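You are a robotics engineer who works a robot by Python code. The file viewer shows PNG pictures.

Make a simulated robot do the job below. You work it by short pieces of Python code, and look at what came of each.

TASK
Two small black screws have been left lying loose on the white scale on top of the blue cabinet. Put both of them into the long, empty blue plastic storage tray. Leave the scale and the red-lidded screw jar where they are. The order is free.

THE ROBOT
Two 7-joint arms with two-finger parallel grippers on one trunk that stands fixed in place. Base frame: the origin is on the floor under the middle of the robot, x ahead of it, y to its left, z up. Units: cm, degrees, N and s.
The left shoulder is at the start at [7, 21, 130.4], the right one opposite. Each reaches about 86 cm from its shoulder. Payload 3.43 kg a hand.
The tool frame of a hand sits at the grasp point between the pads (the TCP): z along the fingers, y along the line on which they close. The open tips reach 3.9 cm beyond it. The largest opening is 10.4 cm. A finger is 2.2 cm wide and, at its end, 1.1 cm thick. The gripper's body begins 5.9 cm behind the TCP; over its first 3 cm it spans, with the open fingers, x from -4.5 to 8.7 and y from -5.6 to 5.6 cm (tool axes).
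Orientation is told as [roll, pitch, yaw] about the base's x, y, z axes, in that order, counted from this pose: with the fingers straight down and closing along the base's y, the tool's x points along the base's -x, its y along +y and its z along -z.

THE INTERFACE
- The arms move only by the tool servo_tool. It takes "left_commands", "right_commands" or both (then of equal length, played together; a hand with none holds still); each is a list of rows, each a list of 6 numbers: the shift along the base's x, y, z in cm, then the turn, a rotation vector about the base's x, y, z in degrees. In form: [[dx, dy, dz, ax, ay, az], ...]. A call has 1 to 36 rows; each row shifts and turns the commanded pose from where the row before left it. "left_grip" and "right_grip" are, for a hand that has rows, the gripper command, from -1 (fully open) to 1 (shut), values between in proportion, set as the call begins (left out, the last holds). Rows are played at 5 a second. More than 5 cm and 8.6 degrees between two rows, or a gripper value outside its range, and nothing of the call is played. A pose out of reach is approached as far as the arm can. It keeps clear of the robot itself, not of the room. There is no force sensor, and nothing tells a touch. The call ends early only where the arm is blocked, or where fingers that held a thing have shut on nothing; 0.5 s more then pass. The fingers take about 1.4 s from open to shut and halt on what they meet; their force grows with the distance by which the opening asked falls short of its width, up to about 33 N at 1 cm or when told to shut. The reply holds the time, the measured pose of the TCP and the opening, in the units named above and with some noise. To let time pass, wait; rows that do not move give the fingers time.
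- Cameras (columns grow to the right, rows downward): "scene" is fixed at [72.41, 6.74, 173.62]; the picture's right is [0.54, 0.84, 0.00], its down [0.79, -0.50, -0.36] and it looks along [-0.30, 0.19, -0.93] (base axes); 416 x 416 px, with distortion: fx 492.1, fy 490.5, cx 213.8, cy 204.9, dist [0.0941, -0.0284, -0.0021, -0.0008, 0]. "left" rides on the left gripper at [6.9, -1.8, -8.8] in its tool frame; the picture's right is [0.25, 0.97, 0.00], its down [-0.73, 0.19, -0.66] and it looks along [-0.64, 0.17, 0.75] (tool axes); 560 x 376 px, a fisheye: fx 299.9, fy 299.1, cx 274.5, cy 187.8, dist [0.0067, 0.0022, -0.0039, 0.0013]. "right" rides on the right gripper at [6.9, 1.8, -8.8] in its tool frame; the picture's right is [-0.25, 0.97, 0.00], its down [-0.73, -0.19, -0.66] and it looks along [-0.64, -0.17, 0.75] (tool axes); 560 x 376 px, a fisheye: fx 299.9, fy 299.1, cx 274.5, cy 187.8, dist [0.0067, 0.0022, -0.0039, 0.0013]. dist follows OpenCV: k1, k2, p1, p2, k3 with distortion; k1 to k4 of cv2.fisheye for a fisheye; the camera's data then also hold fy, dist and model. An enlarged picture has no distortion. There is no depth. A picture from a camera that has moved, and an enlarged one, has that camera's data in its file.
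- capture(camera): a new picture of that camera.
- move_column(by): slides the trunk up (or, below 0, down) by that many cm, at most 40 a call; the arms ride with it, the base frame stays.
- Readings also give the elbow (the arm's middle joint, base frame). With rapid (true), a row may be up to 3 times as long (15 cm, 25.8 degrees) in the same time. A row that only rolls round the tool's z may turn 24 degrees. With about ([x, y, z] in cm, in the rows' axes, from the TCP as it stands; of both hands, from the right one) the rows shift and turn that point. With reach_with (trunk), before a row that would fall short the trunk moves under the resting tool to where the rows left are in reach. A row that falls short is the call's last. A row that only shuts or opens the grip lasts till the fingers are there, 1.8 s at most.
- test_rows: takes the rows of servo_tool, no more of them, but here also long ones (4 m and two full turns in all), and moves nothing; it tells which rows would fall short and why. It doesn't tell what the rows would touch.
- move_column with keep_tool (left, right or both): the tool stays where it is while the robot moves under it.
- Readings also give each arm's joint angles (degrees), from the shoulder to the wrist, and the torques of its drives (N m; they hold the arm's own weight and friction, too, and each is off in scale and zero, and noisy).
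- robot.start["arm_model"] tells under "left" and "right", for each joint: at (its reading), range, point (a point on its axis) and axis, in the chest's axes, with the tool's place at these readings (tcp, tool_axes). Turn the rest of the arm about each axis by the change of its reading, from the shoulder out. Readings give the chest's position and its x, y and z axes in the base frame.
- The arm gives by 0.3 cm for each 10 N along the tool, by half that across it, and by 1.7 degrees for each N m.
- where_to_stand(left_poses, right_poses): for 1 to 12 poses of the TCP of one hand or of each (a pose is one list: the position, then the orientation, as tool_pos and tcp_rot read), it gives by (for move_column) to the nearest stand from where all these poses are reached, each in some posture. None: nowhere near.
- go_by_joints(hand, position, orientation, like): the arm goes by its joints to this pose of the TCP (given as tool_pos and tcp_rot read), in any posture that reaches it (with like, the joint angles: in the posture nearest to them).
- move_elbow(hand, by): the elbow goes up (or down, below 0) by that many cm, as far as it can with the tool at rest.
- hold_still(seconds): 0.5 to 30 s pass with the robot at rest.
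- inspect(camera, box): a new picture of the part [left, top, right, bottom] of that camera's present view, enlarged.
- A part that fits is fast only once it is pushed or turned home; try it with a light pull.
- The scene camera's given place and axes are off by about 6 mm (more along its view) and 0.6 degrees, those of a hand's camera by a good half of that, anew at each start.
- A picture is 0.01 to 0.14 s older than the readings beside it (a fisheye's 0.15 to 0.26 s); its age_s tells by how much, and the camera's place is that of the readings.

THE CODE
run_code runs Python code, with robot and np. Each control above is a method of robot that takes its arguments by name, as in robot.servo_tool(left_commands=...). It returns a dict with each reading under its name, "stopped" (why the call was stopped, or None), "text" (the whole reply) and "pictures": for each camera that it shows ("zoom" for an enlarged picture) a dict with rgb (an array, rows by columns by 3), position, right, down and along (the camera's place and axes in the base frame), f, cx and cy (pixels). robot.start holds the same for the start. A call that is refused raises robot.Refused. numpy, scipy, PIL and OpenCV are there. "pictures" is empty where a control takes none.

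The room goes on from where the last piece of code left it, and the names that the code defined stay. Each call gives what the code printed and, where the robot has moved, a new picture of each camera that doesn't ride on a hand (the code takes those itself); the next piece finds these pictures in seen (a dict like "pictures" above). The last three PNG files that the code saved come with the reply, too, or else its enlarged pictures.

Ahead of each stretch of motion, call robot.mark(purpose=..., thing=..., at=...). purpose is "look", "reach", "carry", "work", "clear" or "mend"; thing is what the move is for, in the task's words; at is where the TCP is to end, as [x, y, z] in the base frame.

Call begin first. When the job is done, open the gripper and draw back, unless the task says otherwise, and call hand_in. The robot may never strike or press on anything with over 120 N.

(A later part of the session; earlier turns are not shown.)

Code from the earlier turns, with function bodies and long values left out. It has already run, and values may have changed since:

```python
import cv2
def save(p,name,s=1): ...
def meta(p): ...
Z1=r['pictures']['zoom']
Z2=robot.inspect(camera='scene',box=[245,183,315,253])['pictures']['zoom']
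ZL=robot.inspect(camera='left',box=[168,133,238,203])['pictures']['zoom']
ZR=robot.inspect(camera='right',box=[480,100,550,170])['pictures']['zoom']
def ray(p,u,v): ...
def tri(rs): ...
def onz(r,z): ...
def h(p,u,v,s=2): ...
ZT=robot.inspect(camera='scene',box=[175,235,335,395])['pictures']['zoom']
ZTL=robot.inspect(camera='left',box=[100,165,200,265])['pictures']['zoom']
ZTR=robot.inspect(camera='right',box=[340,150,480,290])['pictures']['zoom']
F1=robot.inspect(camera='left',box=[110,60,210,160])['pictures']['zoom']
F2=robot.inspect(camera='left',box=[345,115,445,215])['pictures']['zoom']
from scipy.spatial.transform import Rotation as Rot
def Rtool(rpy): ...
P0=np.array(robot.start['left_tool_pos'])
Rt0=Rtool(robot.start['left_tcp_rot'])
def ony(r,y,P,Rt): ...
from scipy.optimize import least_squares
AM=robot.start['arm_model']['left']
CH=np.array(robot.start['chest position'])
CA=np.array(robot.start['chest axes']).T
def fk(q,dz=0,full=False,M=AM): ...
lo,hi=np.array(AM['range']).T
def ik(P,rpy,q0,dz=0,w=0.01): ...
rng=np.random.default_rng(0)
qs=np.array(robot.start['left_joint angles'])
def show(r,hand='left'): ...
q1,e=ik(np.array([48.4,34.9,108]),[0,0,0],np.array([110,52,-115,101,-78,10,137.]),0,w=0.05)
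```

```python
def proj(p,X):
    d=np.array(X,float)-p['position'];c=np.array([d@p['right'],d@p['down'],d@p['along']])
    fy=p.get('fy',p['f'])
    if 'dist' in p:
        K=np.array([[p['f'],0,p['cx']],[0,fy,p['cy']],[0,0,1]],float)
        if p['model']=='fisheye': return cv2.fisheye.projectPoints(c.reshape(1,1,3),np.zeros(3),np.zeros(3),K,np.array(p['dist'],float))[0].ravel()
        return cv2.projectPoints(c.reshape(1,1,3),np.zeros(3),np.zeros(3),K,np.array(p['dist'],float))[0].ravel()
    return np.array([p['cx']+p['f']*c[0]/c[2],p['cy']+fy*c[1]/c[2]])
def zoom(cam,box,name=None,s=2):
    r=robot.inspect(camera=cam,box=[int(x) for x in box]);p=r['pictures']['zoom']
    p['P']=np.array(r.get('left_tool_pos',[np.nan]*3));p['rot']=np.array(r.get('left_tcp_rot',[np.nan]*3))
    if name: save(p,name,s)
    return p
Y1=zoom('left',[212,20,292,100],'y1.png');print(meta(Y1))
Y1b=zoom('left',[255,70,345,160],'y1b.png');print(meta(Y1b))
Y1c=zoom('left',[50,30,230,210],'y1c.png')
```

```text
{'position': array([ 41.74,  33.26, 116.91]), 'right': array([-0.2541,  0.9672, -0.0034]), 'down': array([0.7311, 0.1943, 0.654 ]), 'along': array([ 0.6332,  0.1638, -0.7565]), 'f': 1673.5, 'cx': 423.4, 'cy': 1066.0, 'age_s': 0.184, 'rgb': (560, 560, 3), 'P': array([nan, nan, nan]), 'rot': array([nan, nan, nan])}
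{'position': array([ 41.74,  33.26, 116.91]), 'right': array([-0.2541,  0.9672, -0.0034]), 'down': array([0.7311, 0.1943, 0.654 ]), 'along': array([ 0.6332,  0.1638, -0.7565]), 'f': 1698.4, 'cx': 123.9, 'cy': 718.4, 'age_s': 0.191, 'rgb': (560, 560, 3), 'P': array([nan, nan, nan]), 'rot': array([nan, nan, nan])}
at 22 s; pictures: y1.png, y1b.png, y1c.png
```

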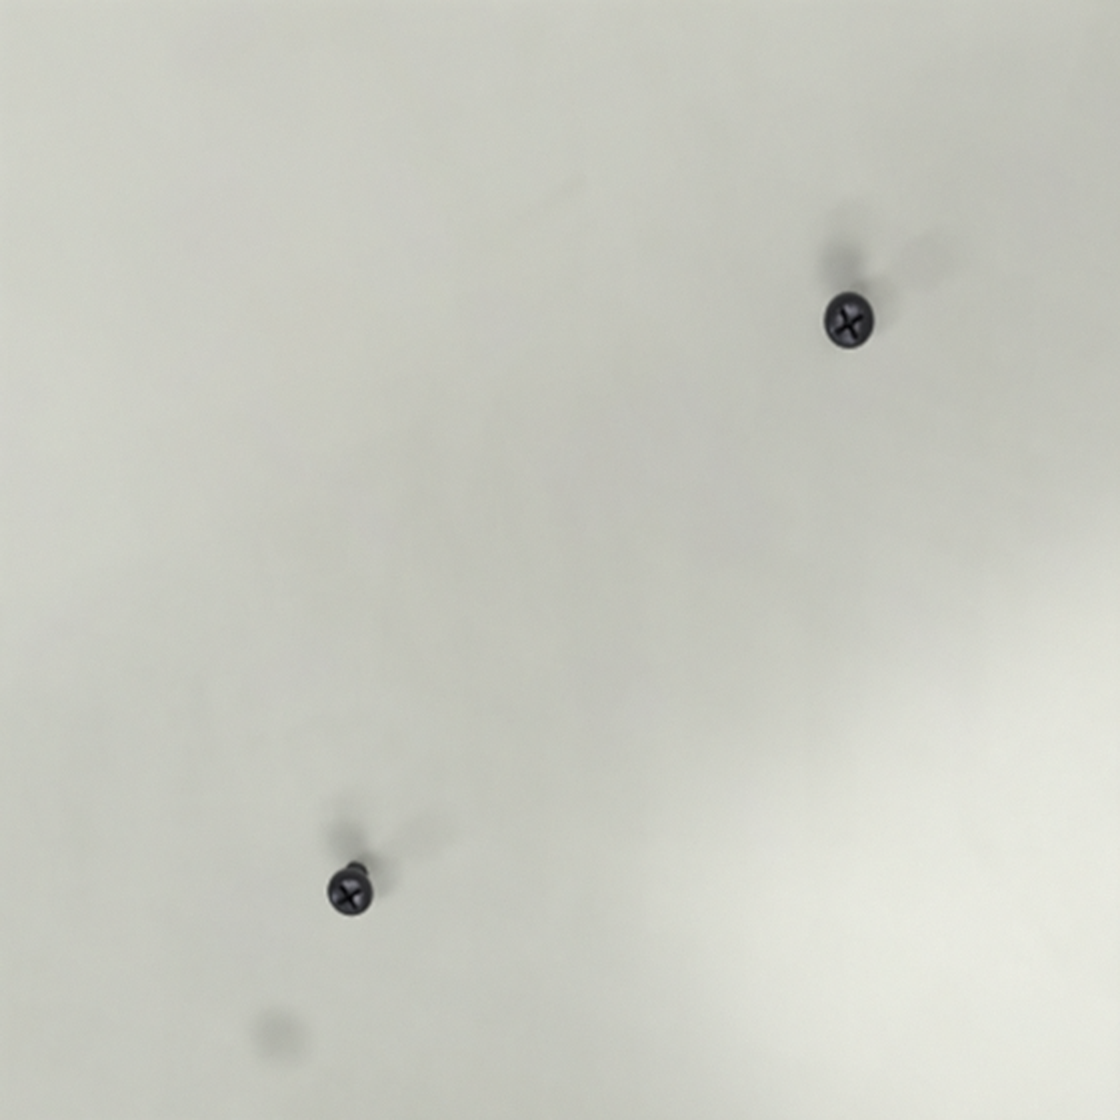

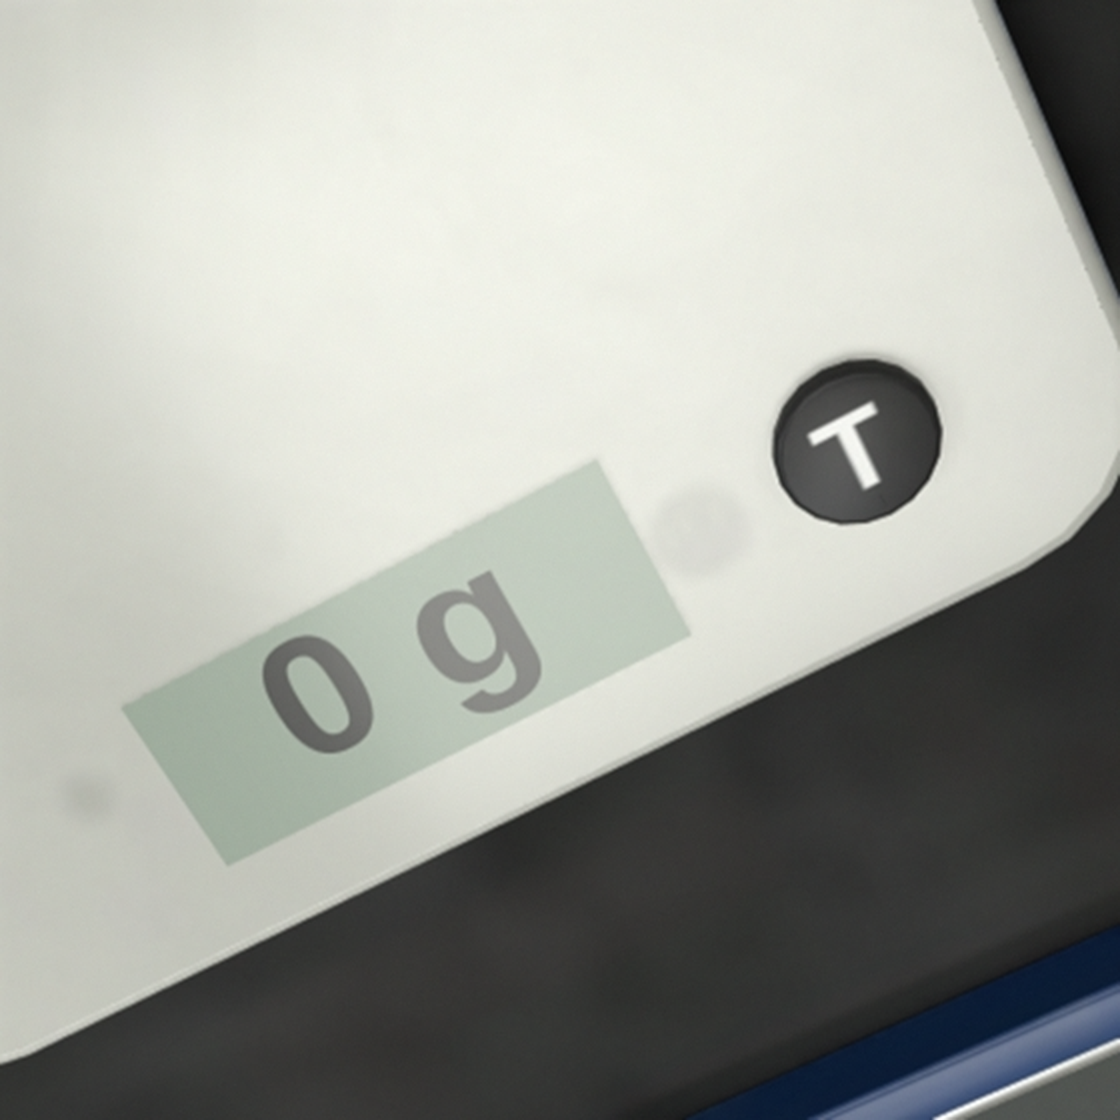

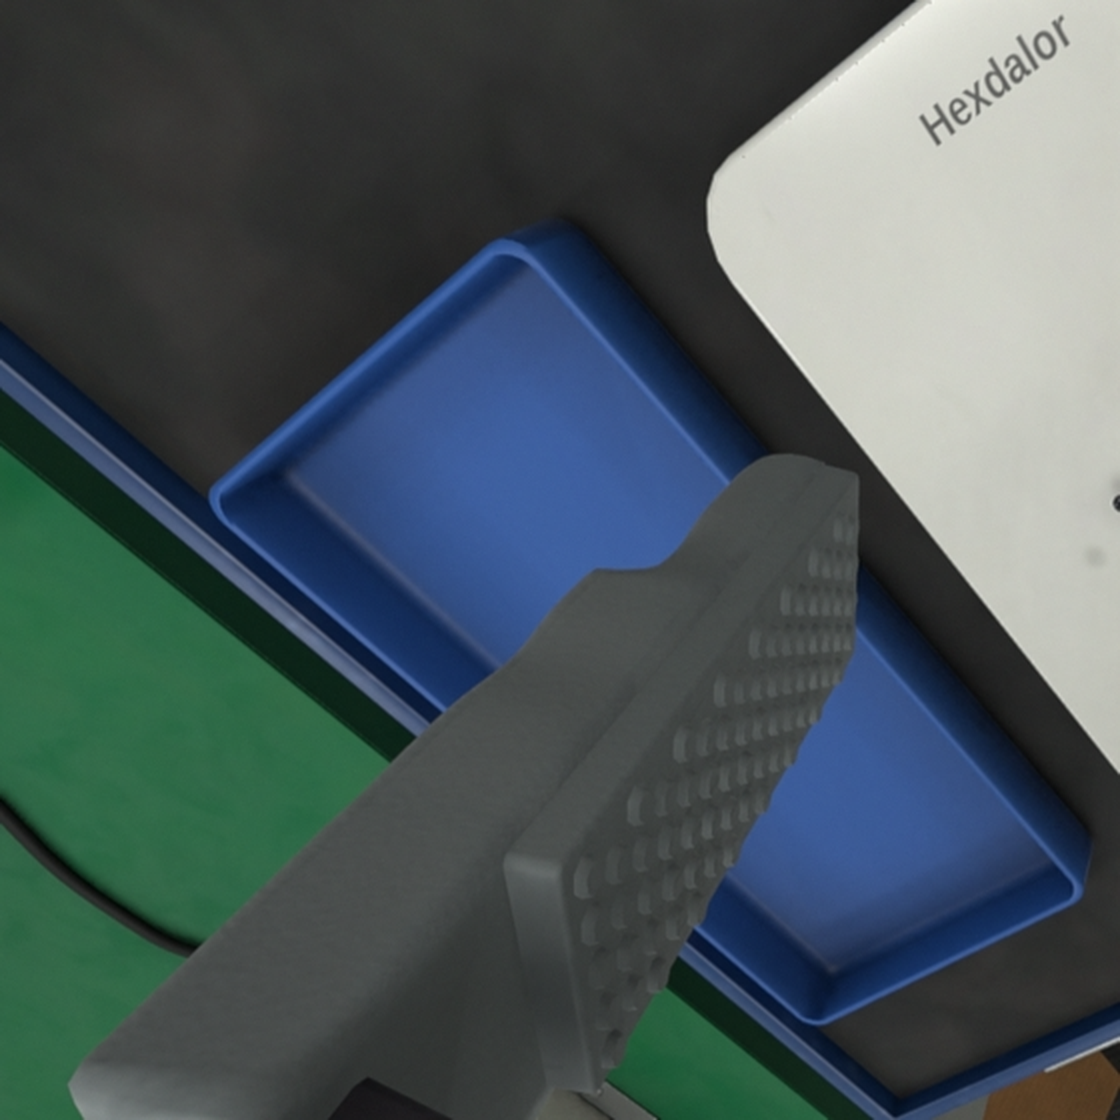

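```python
print('A',tri([h(ZL,757.5,367),h(Y1,849,320)]),'B',tri([h(ZL,361.5,762),h(Y1,350.5,892)]),'spot',tri([h(ZL,318,845),h(Y1,278,1035)]))
print('floor corner',tri([h(Y1c,832,973),h(ZTL,452,610,1.5)]))
r=robot.move_column(by=-10,keep_tool='right');show(r);show(r,'right')
c=robot.capture(camera='left');L2=c['pictures']['left'];save(L2,'l2.png',1.5)
ua=proj(L2,[48.45,34.9,84]);ub=proj(L2,[54.7,31.5,84]);m=(ua+ub)/2;print(ua,ub)
Y2=zoom('left',[m[0]-48,m[1]-48,m[0]+48,m[1]+48],'y2.png');print(meta(Y2))
m=proj(L2,[58,40.5,83.3])
Y2b=zoom('left',[m[0]-55,m[1]-55,m[0]+55,m[1]+55],'y2b.png')
```

```text
A (array([48.95, 34.94, 82.98]), [0.13, 0.13]) B (array([55.34, 31.37, 82.88]), [0.12, 0.12]) spot (array([57.34, 30.85, 82.19]), [0.11, 0.11])
floor corner (array([77.15, 23.34, 80.81]), [0.09, 0.09])
None 27.3 [48.33, 34.77, 98.05] [-0.2, 0.1, 0.4] 10.38 [116.8, 51.7, -121.6, 103.5, -76.3, 13.5, 139.1] [16.03, -6.59, 8.1, -1.68, 0.25, -0.04, 0.06] [0.44, 0.33, 120.48]
None 27.3 [30.8, 2.71, 106.83] [-0.1, 0.1, 0.0] 10.39 [119.6, 2.3, -87.2, 129.0, -73.2, 24.9, -138.9] [12.3, 4.39, 3.16, -2.55, -0.08, -0.01, -0.01] [0.44, 0.33, 120.48]
[274.37833878  63.87254141] [217.95233685 122.05743816]
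{'position': array([ 41.63,  33.19, 106.82]), 'right': array([-0.2565,  0.9665, -0.0044]), 'down': array([0.7301, 0.1968, 0.6544]), 'along': array([ 0.6334,  0.1647, -0.7562]), 'f': 1506.5, 'cx': 439.6, 'cy': 802.8, 'age_s': 0.194, 'rgb': (560, 560, 3), 'P': array([nan, nan, nan]), 'rot': array([nan, nan, nan])}
at 28 s; pictures: scene, l2.png, y2.png, y2b.png
```

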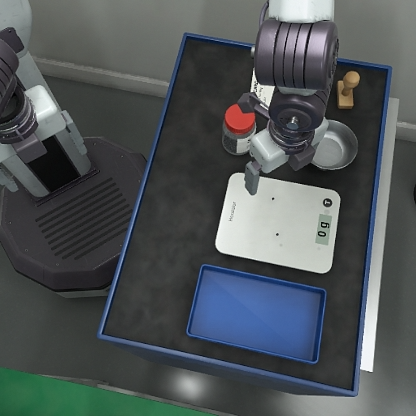

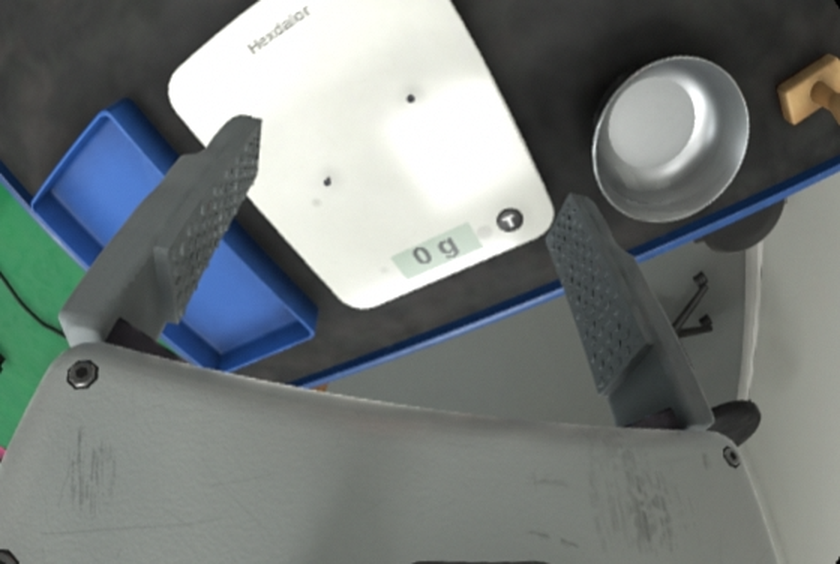

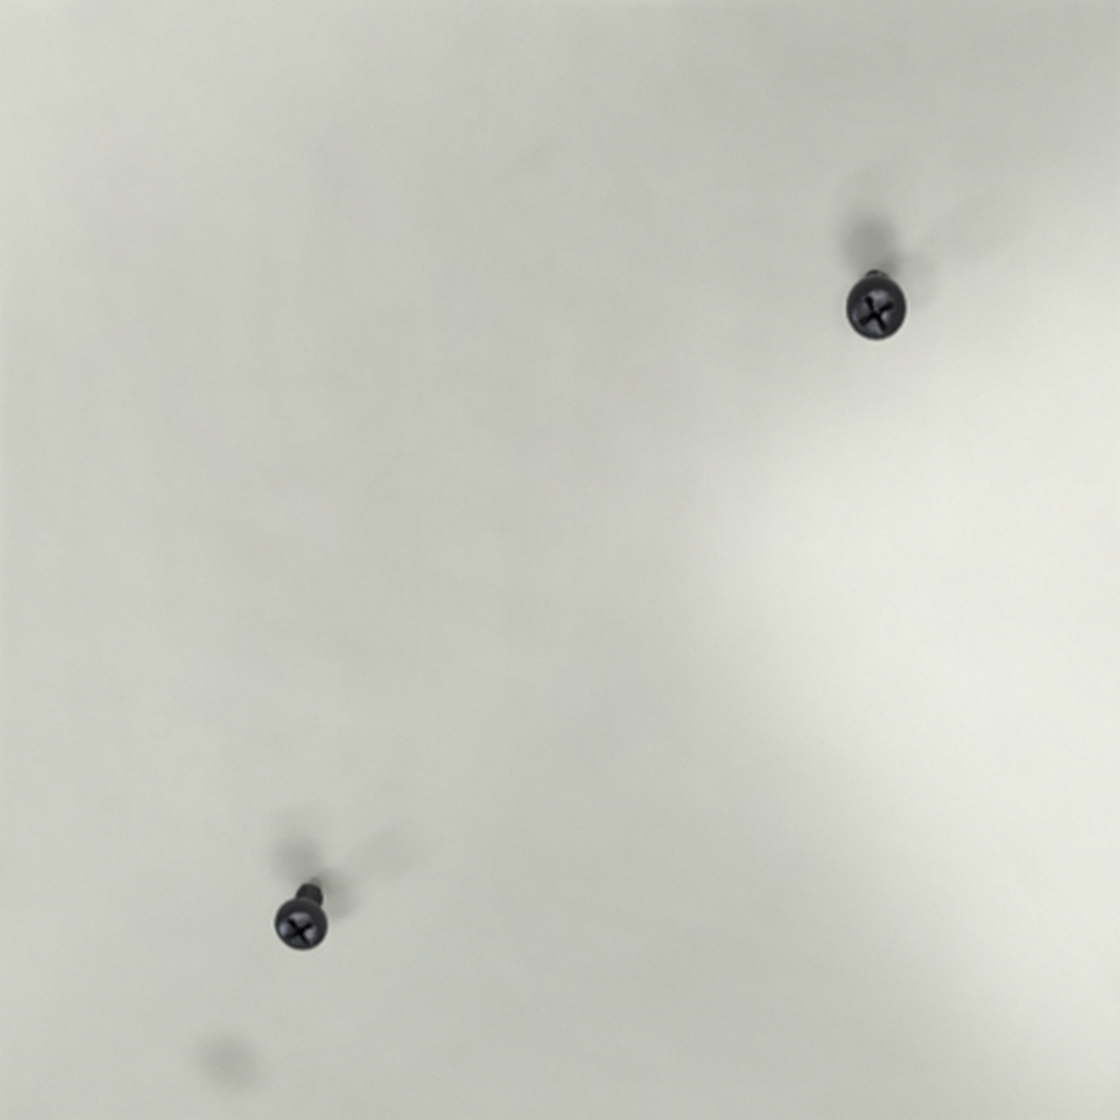

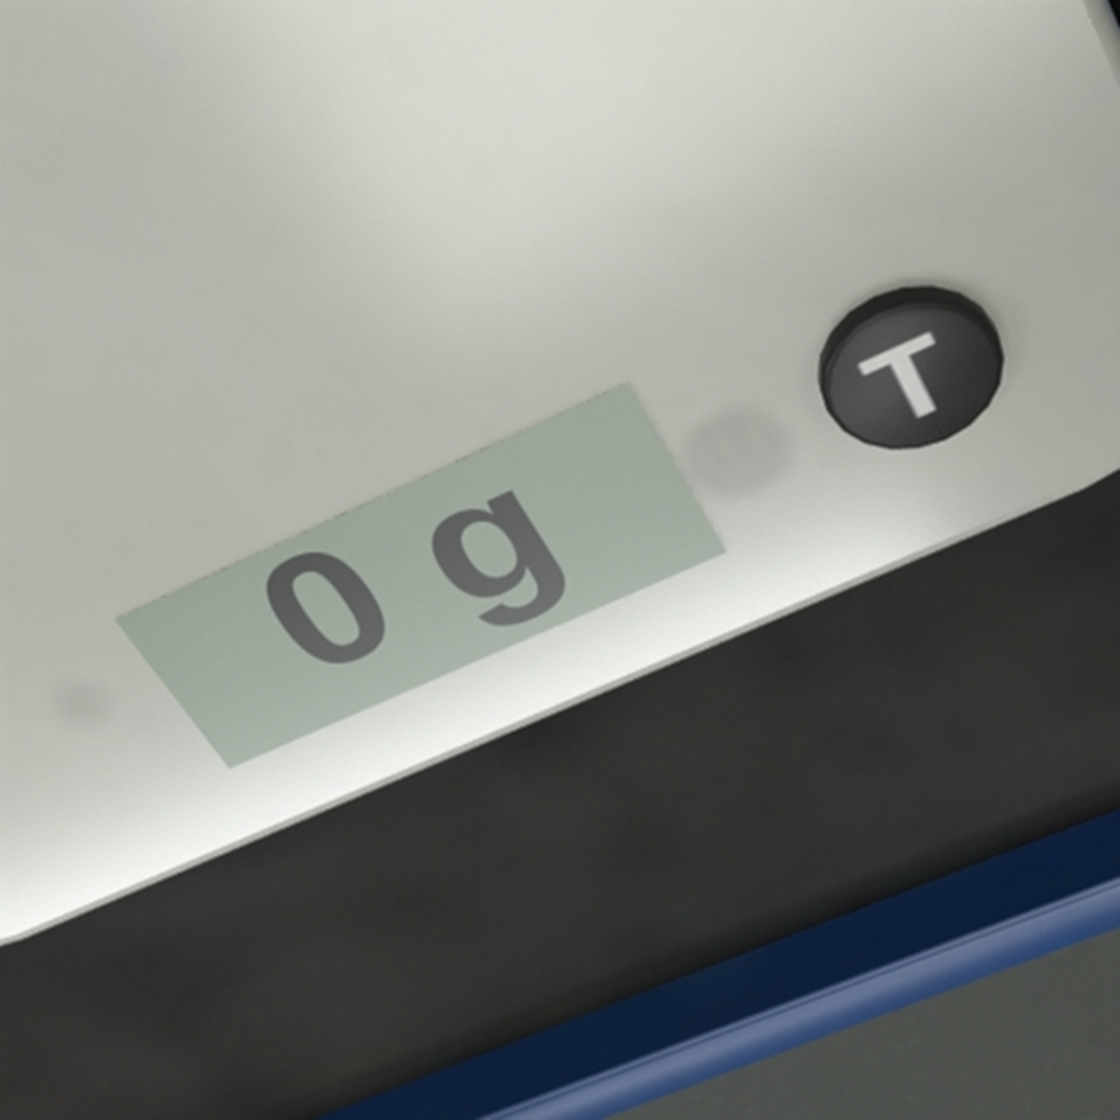

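```python
print('A',tri([h(Y2,876.5,308),h(Y1,849,320)]),'B',tri([h(Y2,301.5,924),h(Y1,350.5,892)]),'spot',tri([h(Y2,228,1063),h(Y1,278,1035)]))
# observations: name, cam, station, picture, u,v,s
OBS=[('A','s',0,Z2,335,184,2),('B','s',0,Z2,385.5,609,2),('sp','s',0,Z2,428,736,2),
('d1','s',0,Z1,340,160,1),('d2','s',0,Z1,377,165,1),('d3','s',0,Z1,364,253,1),('d4','s',0,Z1,327,246.5,1),
('A','r',0,ZR,464,576,2),('d1','r',0,ZR,635,830,2),('d2','r',0,ZR,695,882,2),('T','r',0,ZR,825,755,2),
('A','l',0,ZL,757.5,366,2),('B','l',0,ZL,361.5,762,2),('sp','l',0,ZL,318,845,2),('fc','l',0,ZTL,452,610,1.5),('fc','r',0,ZTR,470,545,1.5),
('A','l',1,Y1,849,320,2),('B','l',1,Y1,350.5,892,2),('sp','l',1,Y1,278,1035,2),('fc','l',1,Y1c,832,973,2),
('d1','l',1,Y1b,598,459,2),('d2','l',1,Y1b,691,635,2),('d3','l',1,Y1b,228,866,2),('d4','l',1,Y1b,121,707,2),('T','l',1,Y1b,843,423,2),
('A','l',2,Y2,876.5,308,2),('B','l',2,Y2,301.5,924,2),('sp','l',2,Y2,228,1063,2),
('d1','l',2,Y2b,629,381,2),('d2','l',2,Y2b,726,551,2),('d3','l',2,Y2b,230,769,2),('d4','l',2,Y2b,116,618,2),('T','l',2,Y2b,897,354,2),
('c1','s',0,ZT,143,162,2),('c1','r',0,ZTR,344,176,1.5),('c1','l',1,Y1c,508,245,2),
('c2','s',0,ZT,67,521,2),('c2','r',0,ZTR,72,415,1.5),('c2','l',1,Y1c,214,500,2),
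('c3','s',0,ZT,733,661,2),('c3','r',0,ZTR,492,597,1.5),('c3','l',1,Y1c,818,1022,2),
('c4','s',0,ZT,781,288,2),('c4','l',0,ZTL,749,550,1.5),('c4','l',1,Y1c,1080,892,2)]
def bundle(OBS,sp=0.08,sr=0.12,verbose=True):
    names=sorted({o[0] for o in OBS});cams=['s','l','r'];st=sorted({(o[1],o[2]) for o in OBS if o[1]!='s'})
    pre=[];ref={}
    for n,c,k,p,u,v,s in OBS:
        o,d=h(p,u,v,s);C=np.array([p['right'],p['down'],p['along']]).T
        ref.setdefault((c,k),(o,C))
        pre.append((names.index(n),cams.index(c),st.index((c,k)) if c!='s' else -1,ref[(c,k)][0],ref[(c,k)][1],np.linalg.solve(C,d)))
    X0=np.array([tri([h(*o[3:]) for o in OBS if o[0]==n])[0] for n in names]);N=len(names)
    def f(x):
        X=x[:3*N].reshape(-1,3);E=x[3*N:3*N+18].reshape(3,6);S=x[3*N+18:].reshape(-1,6);res=[]
        for i,c,k,o,C,dc in pre:
            e=E[c]+(S[k] if k>=0 else 0)
            v=Rot.from_rotvec(np.radians(e[3:])).as_matrix().T@(np.linalg.solve(C,X[i]-o)-e[:3]);v/=np.linalg.norm(v)
            res+=list((v-dc/np.linalg.norm(dc))/(0.002 if names[i][0] in 'cf' else 0.0005))
        res+=list((E/np.array([[.6]*6,[.35]*6,[.35]*6])).ravel())+list((S/np.array([sp]*3+[sr]*3)).ravel())
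        fl=[names.index(n) for n in names if n in('sp','d1','d2','d3','d4')]
        res+=list((X[fl,2]-X[fl,2].mean())/0.03)
        return np.array(res)
    s=least_squares(f,np.r_[X0.ravel(),np.zeros(18+6*len(st))])
    sd=np.sqrt(np.diag(np.linalg.inv(s.jac.T@s.jac)))
    X=s.x[:3*N].reshape(-1,3);E=s.x[3*N:3*N+18].reshape(3,6);S=s.x[3*N+18:].reshape(-1,6)
    if verbose:
        print('cost',s.cost)
        for i,n in enumerate(names): print(n,X[i].round(2),sd[3*i:3*i+3].round(2))
        print(E.round(2));print(st);print(S.round(2))
    return dict(zip(names,X)),E,dict(zip(st,S)),ref
XB,EB,SB,REF=bundle(OBS)
```

```text
A (array([49.08, 35.06, 82.56]), [0.03, 0.03]) B (array([55.44, 31.47, 82.71]), [0.02, 0.02]) spot (array([57.4 , 30.94, 82.12]), [0.01, 0.01])
cost 14.121853408426
A [49.05 35.24 83.19] [0.28 0.29 0.34]
B [55.47 31.7  83.15] [0.29 0.29 0.36]
T [55.16 43.47 82.75] [0.3  0.32 0.37]
c1 [52.91 16.55 83.71] [0.3  0.28 0.37]
c2 [61.79  7.75 83.54] [0.33 0.3  0.4 ]
c3 [77.9  23.83 83.32] [0.39 0.32 0.43]
c4 [68.78 32.57 83.74] [0.36 0.31 0.42]
d1 [56.34 41.12 82.49] [0.3  0.32 0.37]
d2 [58.04 42.82 82.5 ] [0.3  0.32 0.37]
d3 [62.32 38.56 82.52] [0.31 0.31 0.37]
d4 [60.61 36.84 82.49] [0.31 0.31 0.37]
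fc [77.42 23.77 81.09] [0.45 0.32 0.47]
sp [57.46 31.19 82.5 ] [0.29 0.29 0.37]
[[ 0.28  0.19  0.79 -0.52 -0.23  0.53]
 [ 0.15  0.27 -0.28 -0.08  0.25 -0.21]
 [-0.25 -0.03  0.12  0.25 -0.03  0.04]]
[('l', 0), ('l', 1), ('l', 2), ('r', 0)]
[[ 0.05 -0.01 -0.01 -0.01  0.05  0.02]
 [-0.04 -0.01 -0.01 -0.01 -0.   -0.07]
 [-0.01  0.03  0.01  0.01 -0.02  0.02]
 [-0.01 -0.    0.01  0.03 -0.    0.  ]]
at 28 s; pictures: none, as the robot has not moved
```

```python
def G(w): return 1-2*w/10.4
def seg(d,n,rv=(0,0,0)):
    t=np.linspace(0,1,n+1);s=np.diff(0.4*t+0.6*(3*t**2-2*t**3))
    return [[float(x) for x in np.r_[np.array(d,float)*k,np.array(rv,float)*k]] for k in s]
P=np.array(r['left_tool_pos'])
rows=seg(np.array([49.0,35.1,91.0])-P,8,(0.2,-0.1,-0.4))
print(robot.test_rows(left_commands=rows+[[0,0,-4.5,0,0,0],[0,0,6,0,0,0],[14,-16.5,0,0,0,0],[0,0,-7,0,0,0],[0,0,7,0,0,0],[-7.5,13,0,0,0,0],[0,0,-6,0,0,0],[0,0,6,0,0,0],[10.5,-10,0,0,0,0],[0,0,-7,0,0,0]])['text'])
r=robot.servo_tool(left_commands=rows,left_grip=G(2.2));show(r)
c=robot.capture(camera='left');L3=c['pictures']['left'];save(L3,'l3.png',1.5)
m=proj(L3,XB['A'])
Y3=zoom('left',[m[0]-95,m[1]-25,m[0]+35,m[1]+105],'y3.png');print(meta(Y3))
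R3=zoom('right',[480,100,559,179],'r3.png')
```

```text
every row is in reach
None 33.8 [49.06, 35.4, 90.91] [0.3, 0.0, -0.6] 2.2 [106.9, 51.0, -122.4, 99.7, -69.6, 6.9, 136.3] [16.86, -3.86, 8.13, -1.11, 0.18, -0.03, 0.07] [0.46, 0.32, 120.47]
{'position': array([42.22, 33.5 , 99.65]), 'right': array([-0.243 ,  0.97  ,  0.0065]), 'down': array([0.7323, 0.179 , 0.6571]), 'along': array([ 0.6362,  0.1644, -0.7539]), 'f': 1179.2, 'cx': 422.5, 'cy': 522.4, 'age_s': 0.202, 'rgb': (560, 560, 3), 'P': array([nan, nan, nan]), 'rot': array([nan, nan, nan])}
at 35 s; pictures: scene, l3.png, y3.png, r3.png
```

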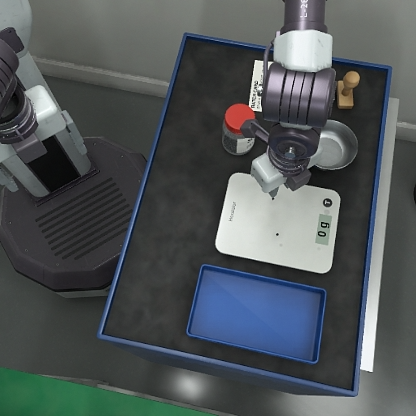

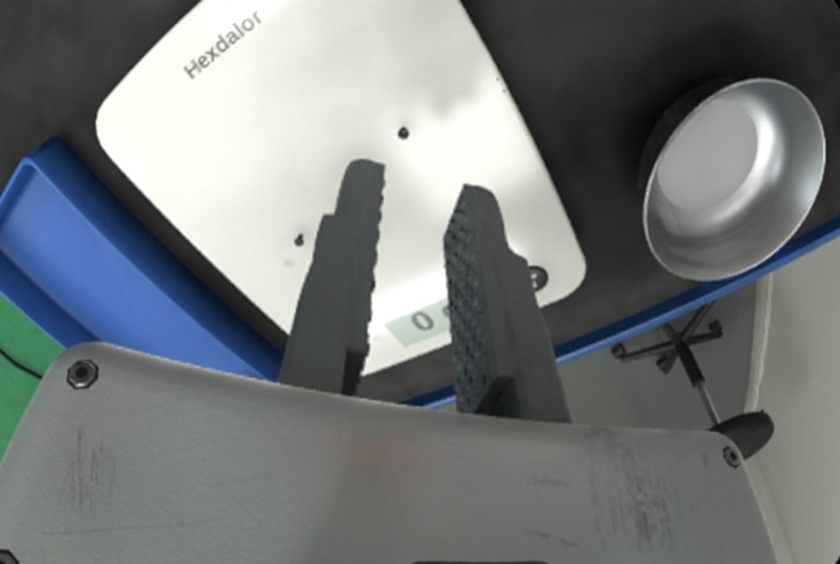

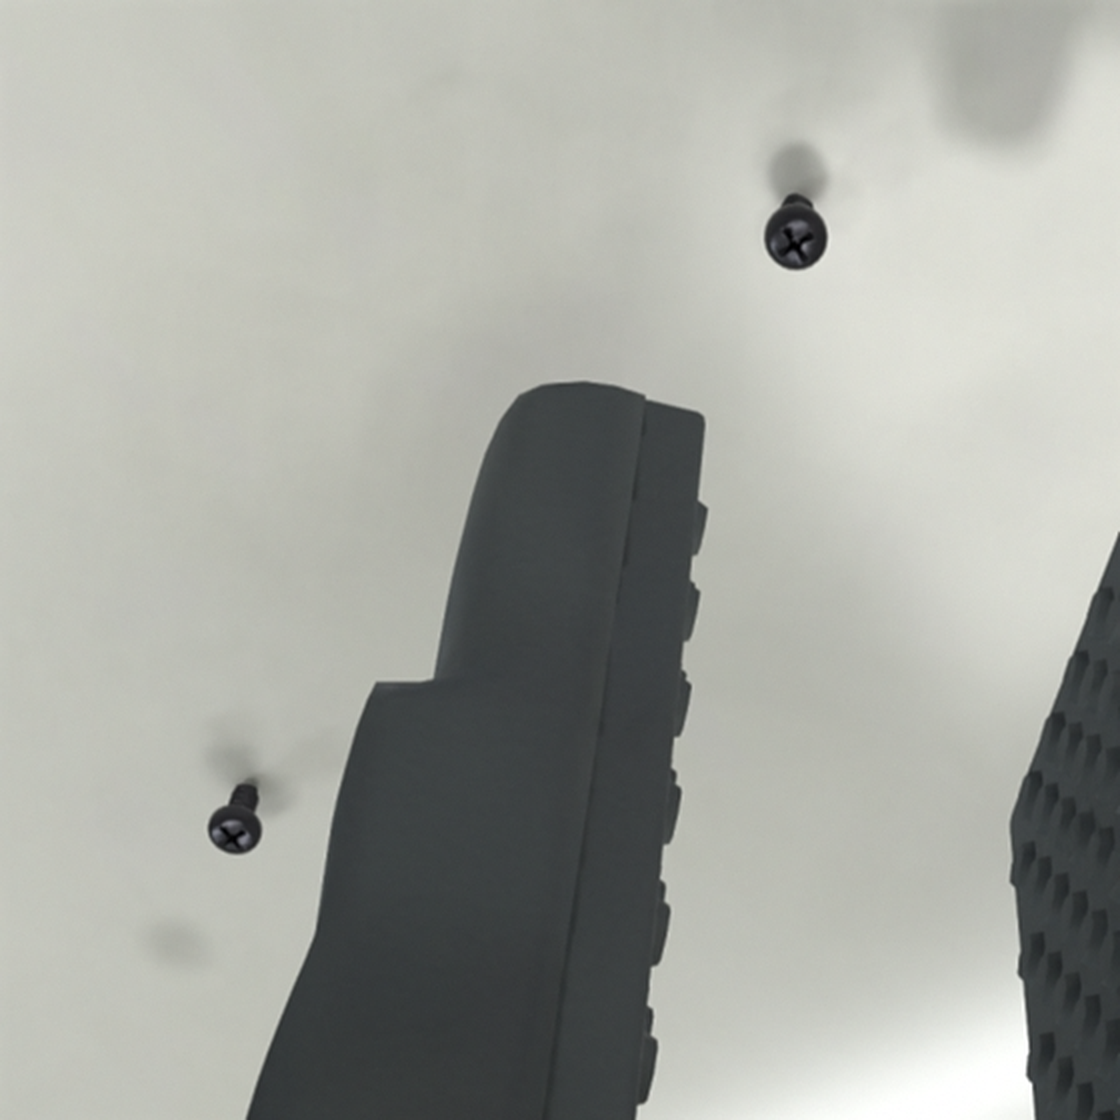

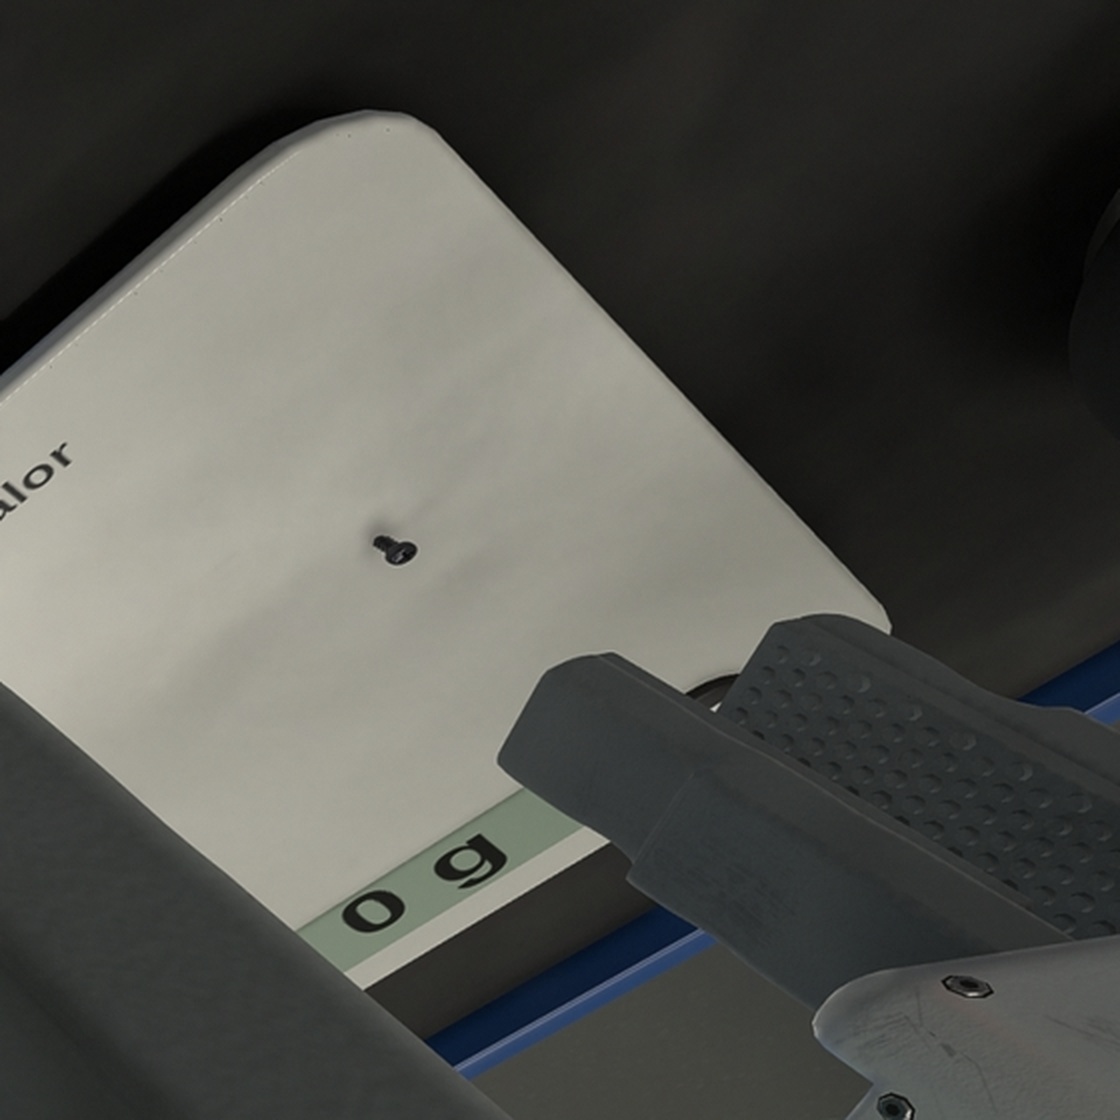

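```python
Y3b=zoom('left',[240,75,335,170],'y3b.png');print(meta(Y3b))
S3=zoom('scene',[245,160,315,230],'s3.png')
def avgpose(n=6):
    cs=[robot.capture(camera='left') for i in range(n)]
    a=np.array([c['left_tool_pos']+c['left_tcp_rot'] for c in cs if 'left_tool_pos' in c]);return a
print(c.keys())
```

```text
{'position': array([42.21, 33.5 , 99.65]), 'right': array([-0.2427,  0.9701,  0.0064]), 'down': array([0.7324, 0.1789, 0.657 ]), 'along': array([ 0.6362,  0.1642, -0.7539]), 'f': 1638.5, 'cx': 203.3, 'cy': 657.2, 'age_s': 0.19, 'rgb': (560, 560, 3), 'P': array([nan, nan, nan]), 'rot': array([nan, nan, nan])}
dict_keys(['stopped', 'text', 'taken', 'pictures'])
at 38 s; pictures: y3b.png, s3.png
```

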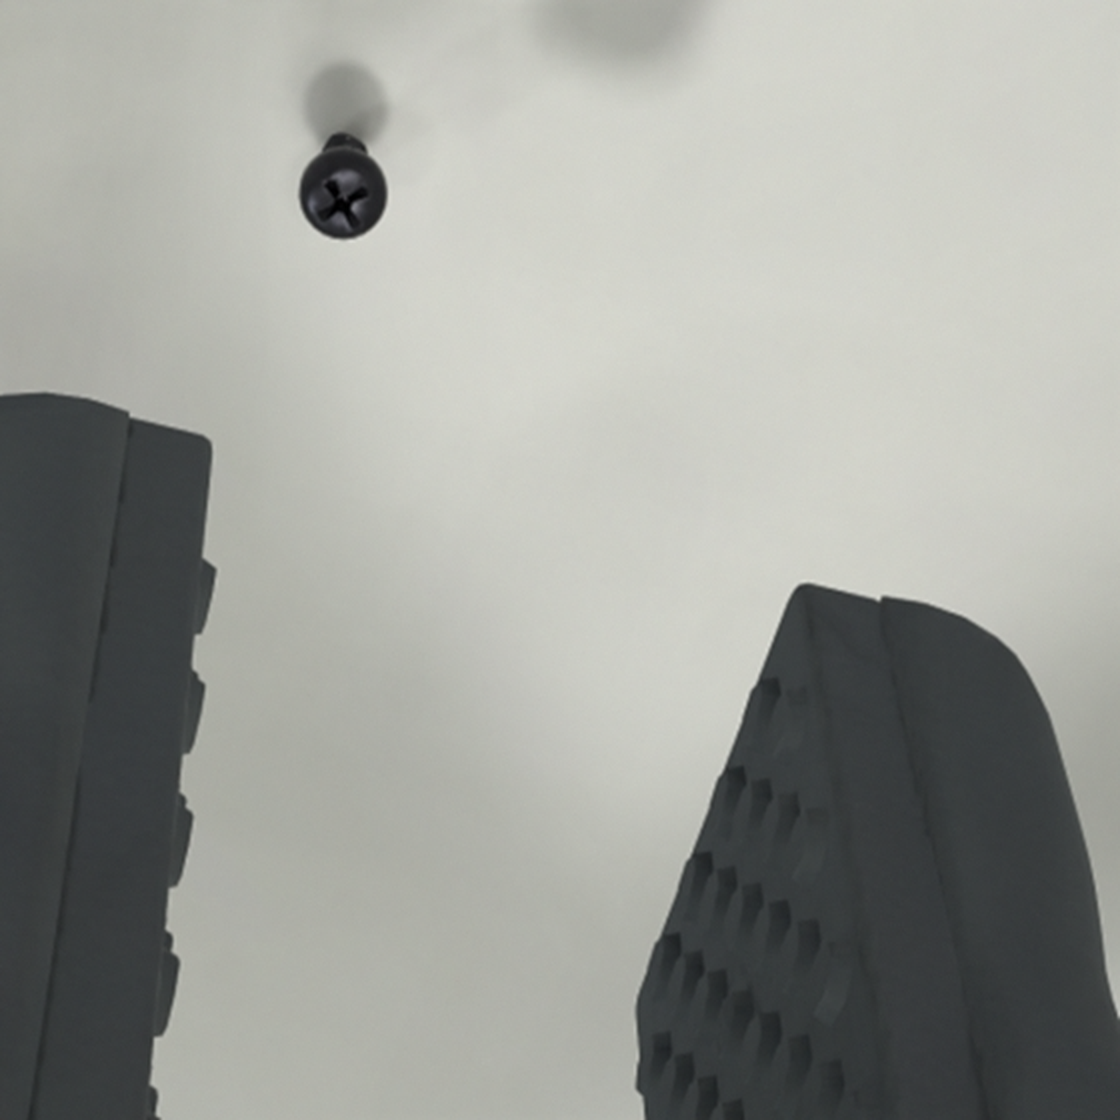

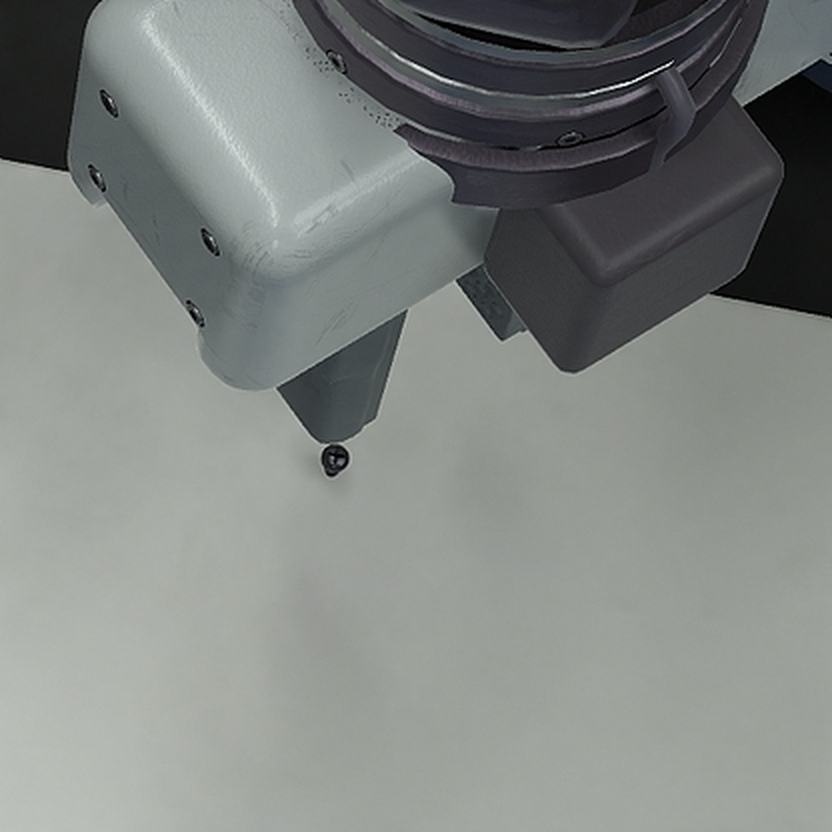

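```python
OBS3=OBS+[('A','l',3,Y3,796,237,2),('B','l',3,Y3,235.5,829,2),('sp','l',3,Y3,175,943,2),
('p1','l',3,Y3b,212,437,2),('p2','l',3,Y3b,799,582,2),('p3','l',3,Y3b,635,1005,2),
('A','r',3,R3,400,553,2),('p1','r',3,R3,615,653,2),('p2','r',3,R3,774,622,2),
('p3','s',0,S3,502,341,2)]
XB,EB,SB,REF=bundle(OBS3)
P3=np.array(r['left_tool_pos']);Rt3=Rtool(r['left_tcp_rot'])
for n in('p1','p2','p3'): print(n,(Rt3.T@(XB[n]-P3)).round(2))
print(ony(h(Y3b,799,582),1.1,P3,Rt3),ony(h(Y3b,635,1005),1.1,P3,Rt3))
def onx(r,x,P,Rt):
    o,d=r;o=Rt.T@(o-P);d=Rt.T@d
    return (o+d*(x-o[0])/d[0]).round(2)
print(onx(h(Y3b,799,582),1.1,P3,Rt3),onx(h(Y3b,635,1005),-1.0,P3,Rt3),onx(h(Y3b,212,437),1.1,P3,Rt3))
print(onx(h(F2,274,175,1.5),1.1,P0,Rt0),onx(h(F2,137,410,1.5),-1.0,P0,Rt0),onx(h(F1,567,243,1.5),1.1,P0,Rt0))
```

```text
cost 15.372367613687292
A [49.02 35.2  83.14] [0.27 0.28 0.31]
B [55.45 31.66 83.09] [0.28 0.28 0.32]
T [55.14 43.44 82.68] [0.29 0.3  0.33]
c1 [52.88 16.5  83.69] [0.28 0.27 0.35]
c2 [61.76  7.7  83.54] [0.31 0.29 0.37]
c3 [77.86 23.78 83.28] [0.36 0.31 0.39]
c4 [68.76 32.53 83.67] [0.34 0.3  0.39]
d1 [56.31 41.09 82.42] [0.29 0.3  0.33]
d2 [58.02 42.79 82.44] [0.29 0.3  0.33]
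d3 [62.29 38.52 82.45] [0.29 0.3  0.33]
d4 [60.59 36.8  82.42] [0.29 0.29 0.33]
fc [77.36 23.72 81.05] [0.43 0.31 0.43]
p1 [48.   34.5  88.36] [0.27 0.27 0.29]
p2 [48.07 36.92 88.29] [0.27 0.28 0.3 ]
p3 [50.21 36.88 88.3 ] [0.27 0.28 0.3 ]
sp [57.44 31.14 82.44] [0.28 0.28 0.33]
[[ 0.22  0.22  0.81 -0.51 -0.23  0.53]
 [ 0.17  0.33 -0.27  0.07  0.21 -0.23]
 [-0.26 -0.09  0.12  0.22 -0.07 -0.  ]]
[('l', 0), ('l', 1), ('l', 2), ('l', 3), ('r', 0), ('r', 3)]
[[ 0.05 -0.01 -0.02 -0.01  0.04  0.02]
 [-0.05 -0.02 -0.01  0.   -0.02 -0.07]
 [-0.03 -0.    0.    0.03 -0.03  0.02]
 [ 0.03  0.05  0.01 -0.02  0.04  0.  ]
 [-0.02  0.01  0.01  0.03 -0.01  0.01]
 [ 0.   -0.01 -0.   -0.    0.   -0.01]]
p1 [ 1.05 -0.92  2.54]
p2 [1.   1.49 2.63]
p3 [-1.13  1.48  2.62]
[1.27 1.1  2.61] [-0.84  1.1   2.68]
[1.1  1.2  2.96] [-1.    1.16  2.92] [ 1.1  -1.19  3.  ]
[1.1  5.1  4.09] [-1.    5.06  4.07] [ 1.1  -5.22  4.21]
at 38 s; pictures: none, as the robot has not moved
```

```python
r=robot.servo_tool(left_commands=seg([-0.08,-0.48,-4.5],6),left_grip=G(1.3));show(r)
P4=np.array(r['left_tool_pos']);Rt4=Rtool(r['left_tcp_rot'])
Y4=zoom('left',[240,75,335,170],'y4.png');print(meta(Y4))
R4=zoom('right',[485,110,545,170],'r4.png')
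S4=zoom('scene',[245,160,315,230],'s4.png')
L4=robot.capture(camera='left')['pictures']['left']
```

```text
None 42.1 [48.96, 34.75, 86.51] [0.2, 0.1, -0.6] 1.33 [101.9, 49.2, -124.6, 97.8, -63.9, 4.1, 136.6] [17.84, -3.34, 8.09, -0.6, 0.21, -0.1, 0.14] [0.48, 0.1, 120.34]
{'position': array([42.34, 33.09, 95.33]), 'right': array([-0.243 ,  0.97  ,  0.0045]), 'down': array([0.7332, 0.1806, 0.6557]), 'along': array([ 0.6353,  0.1626, -0.755 ]), 'f': 1638.5, 'cx': 203.3, 'cy': 657.2, 'age_s': 0.205, 'rgb': (560, 560, 3), 'P': array([nan, nan, nan]), 'rot': array([nan, nan, nan])}
at 43 s; pictures: scene, y4.png, r4.png, s4.png
```

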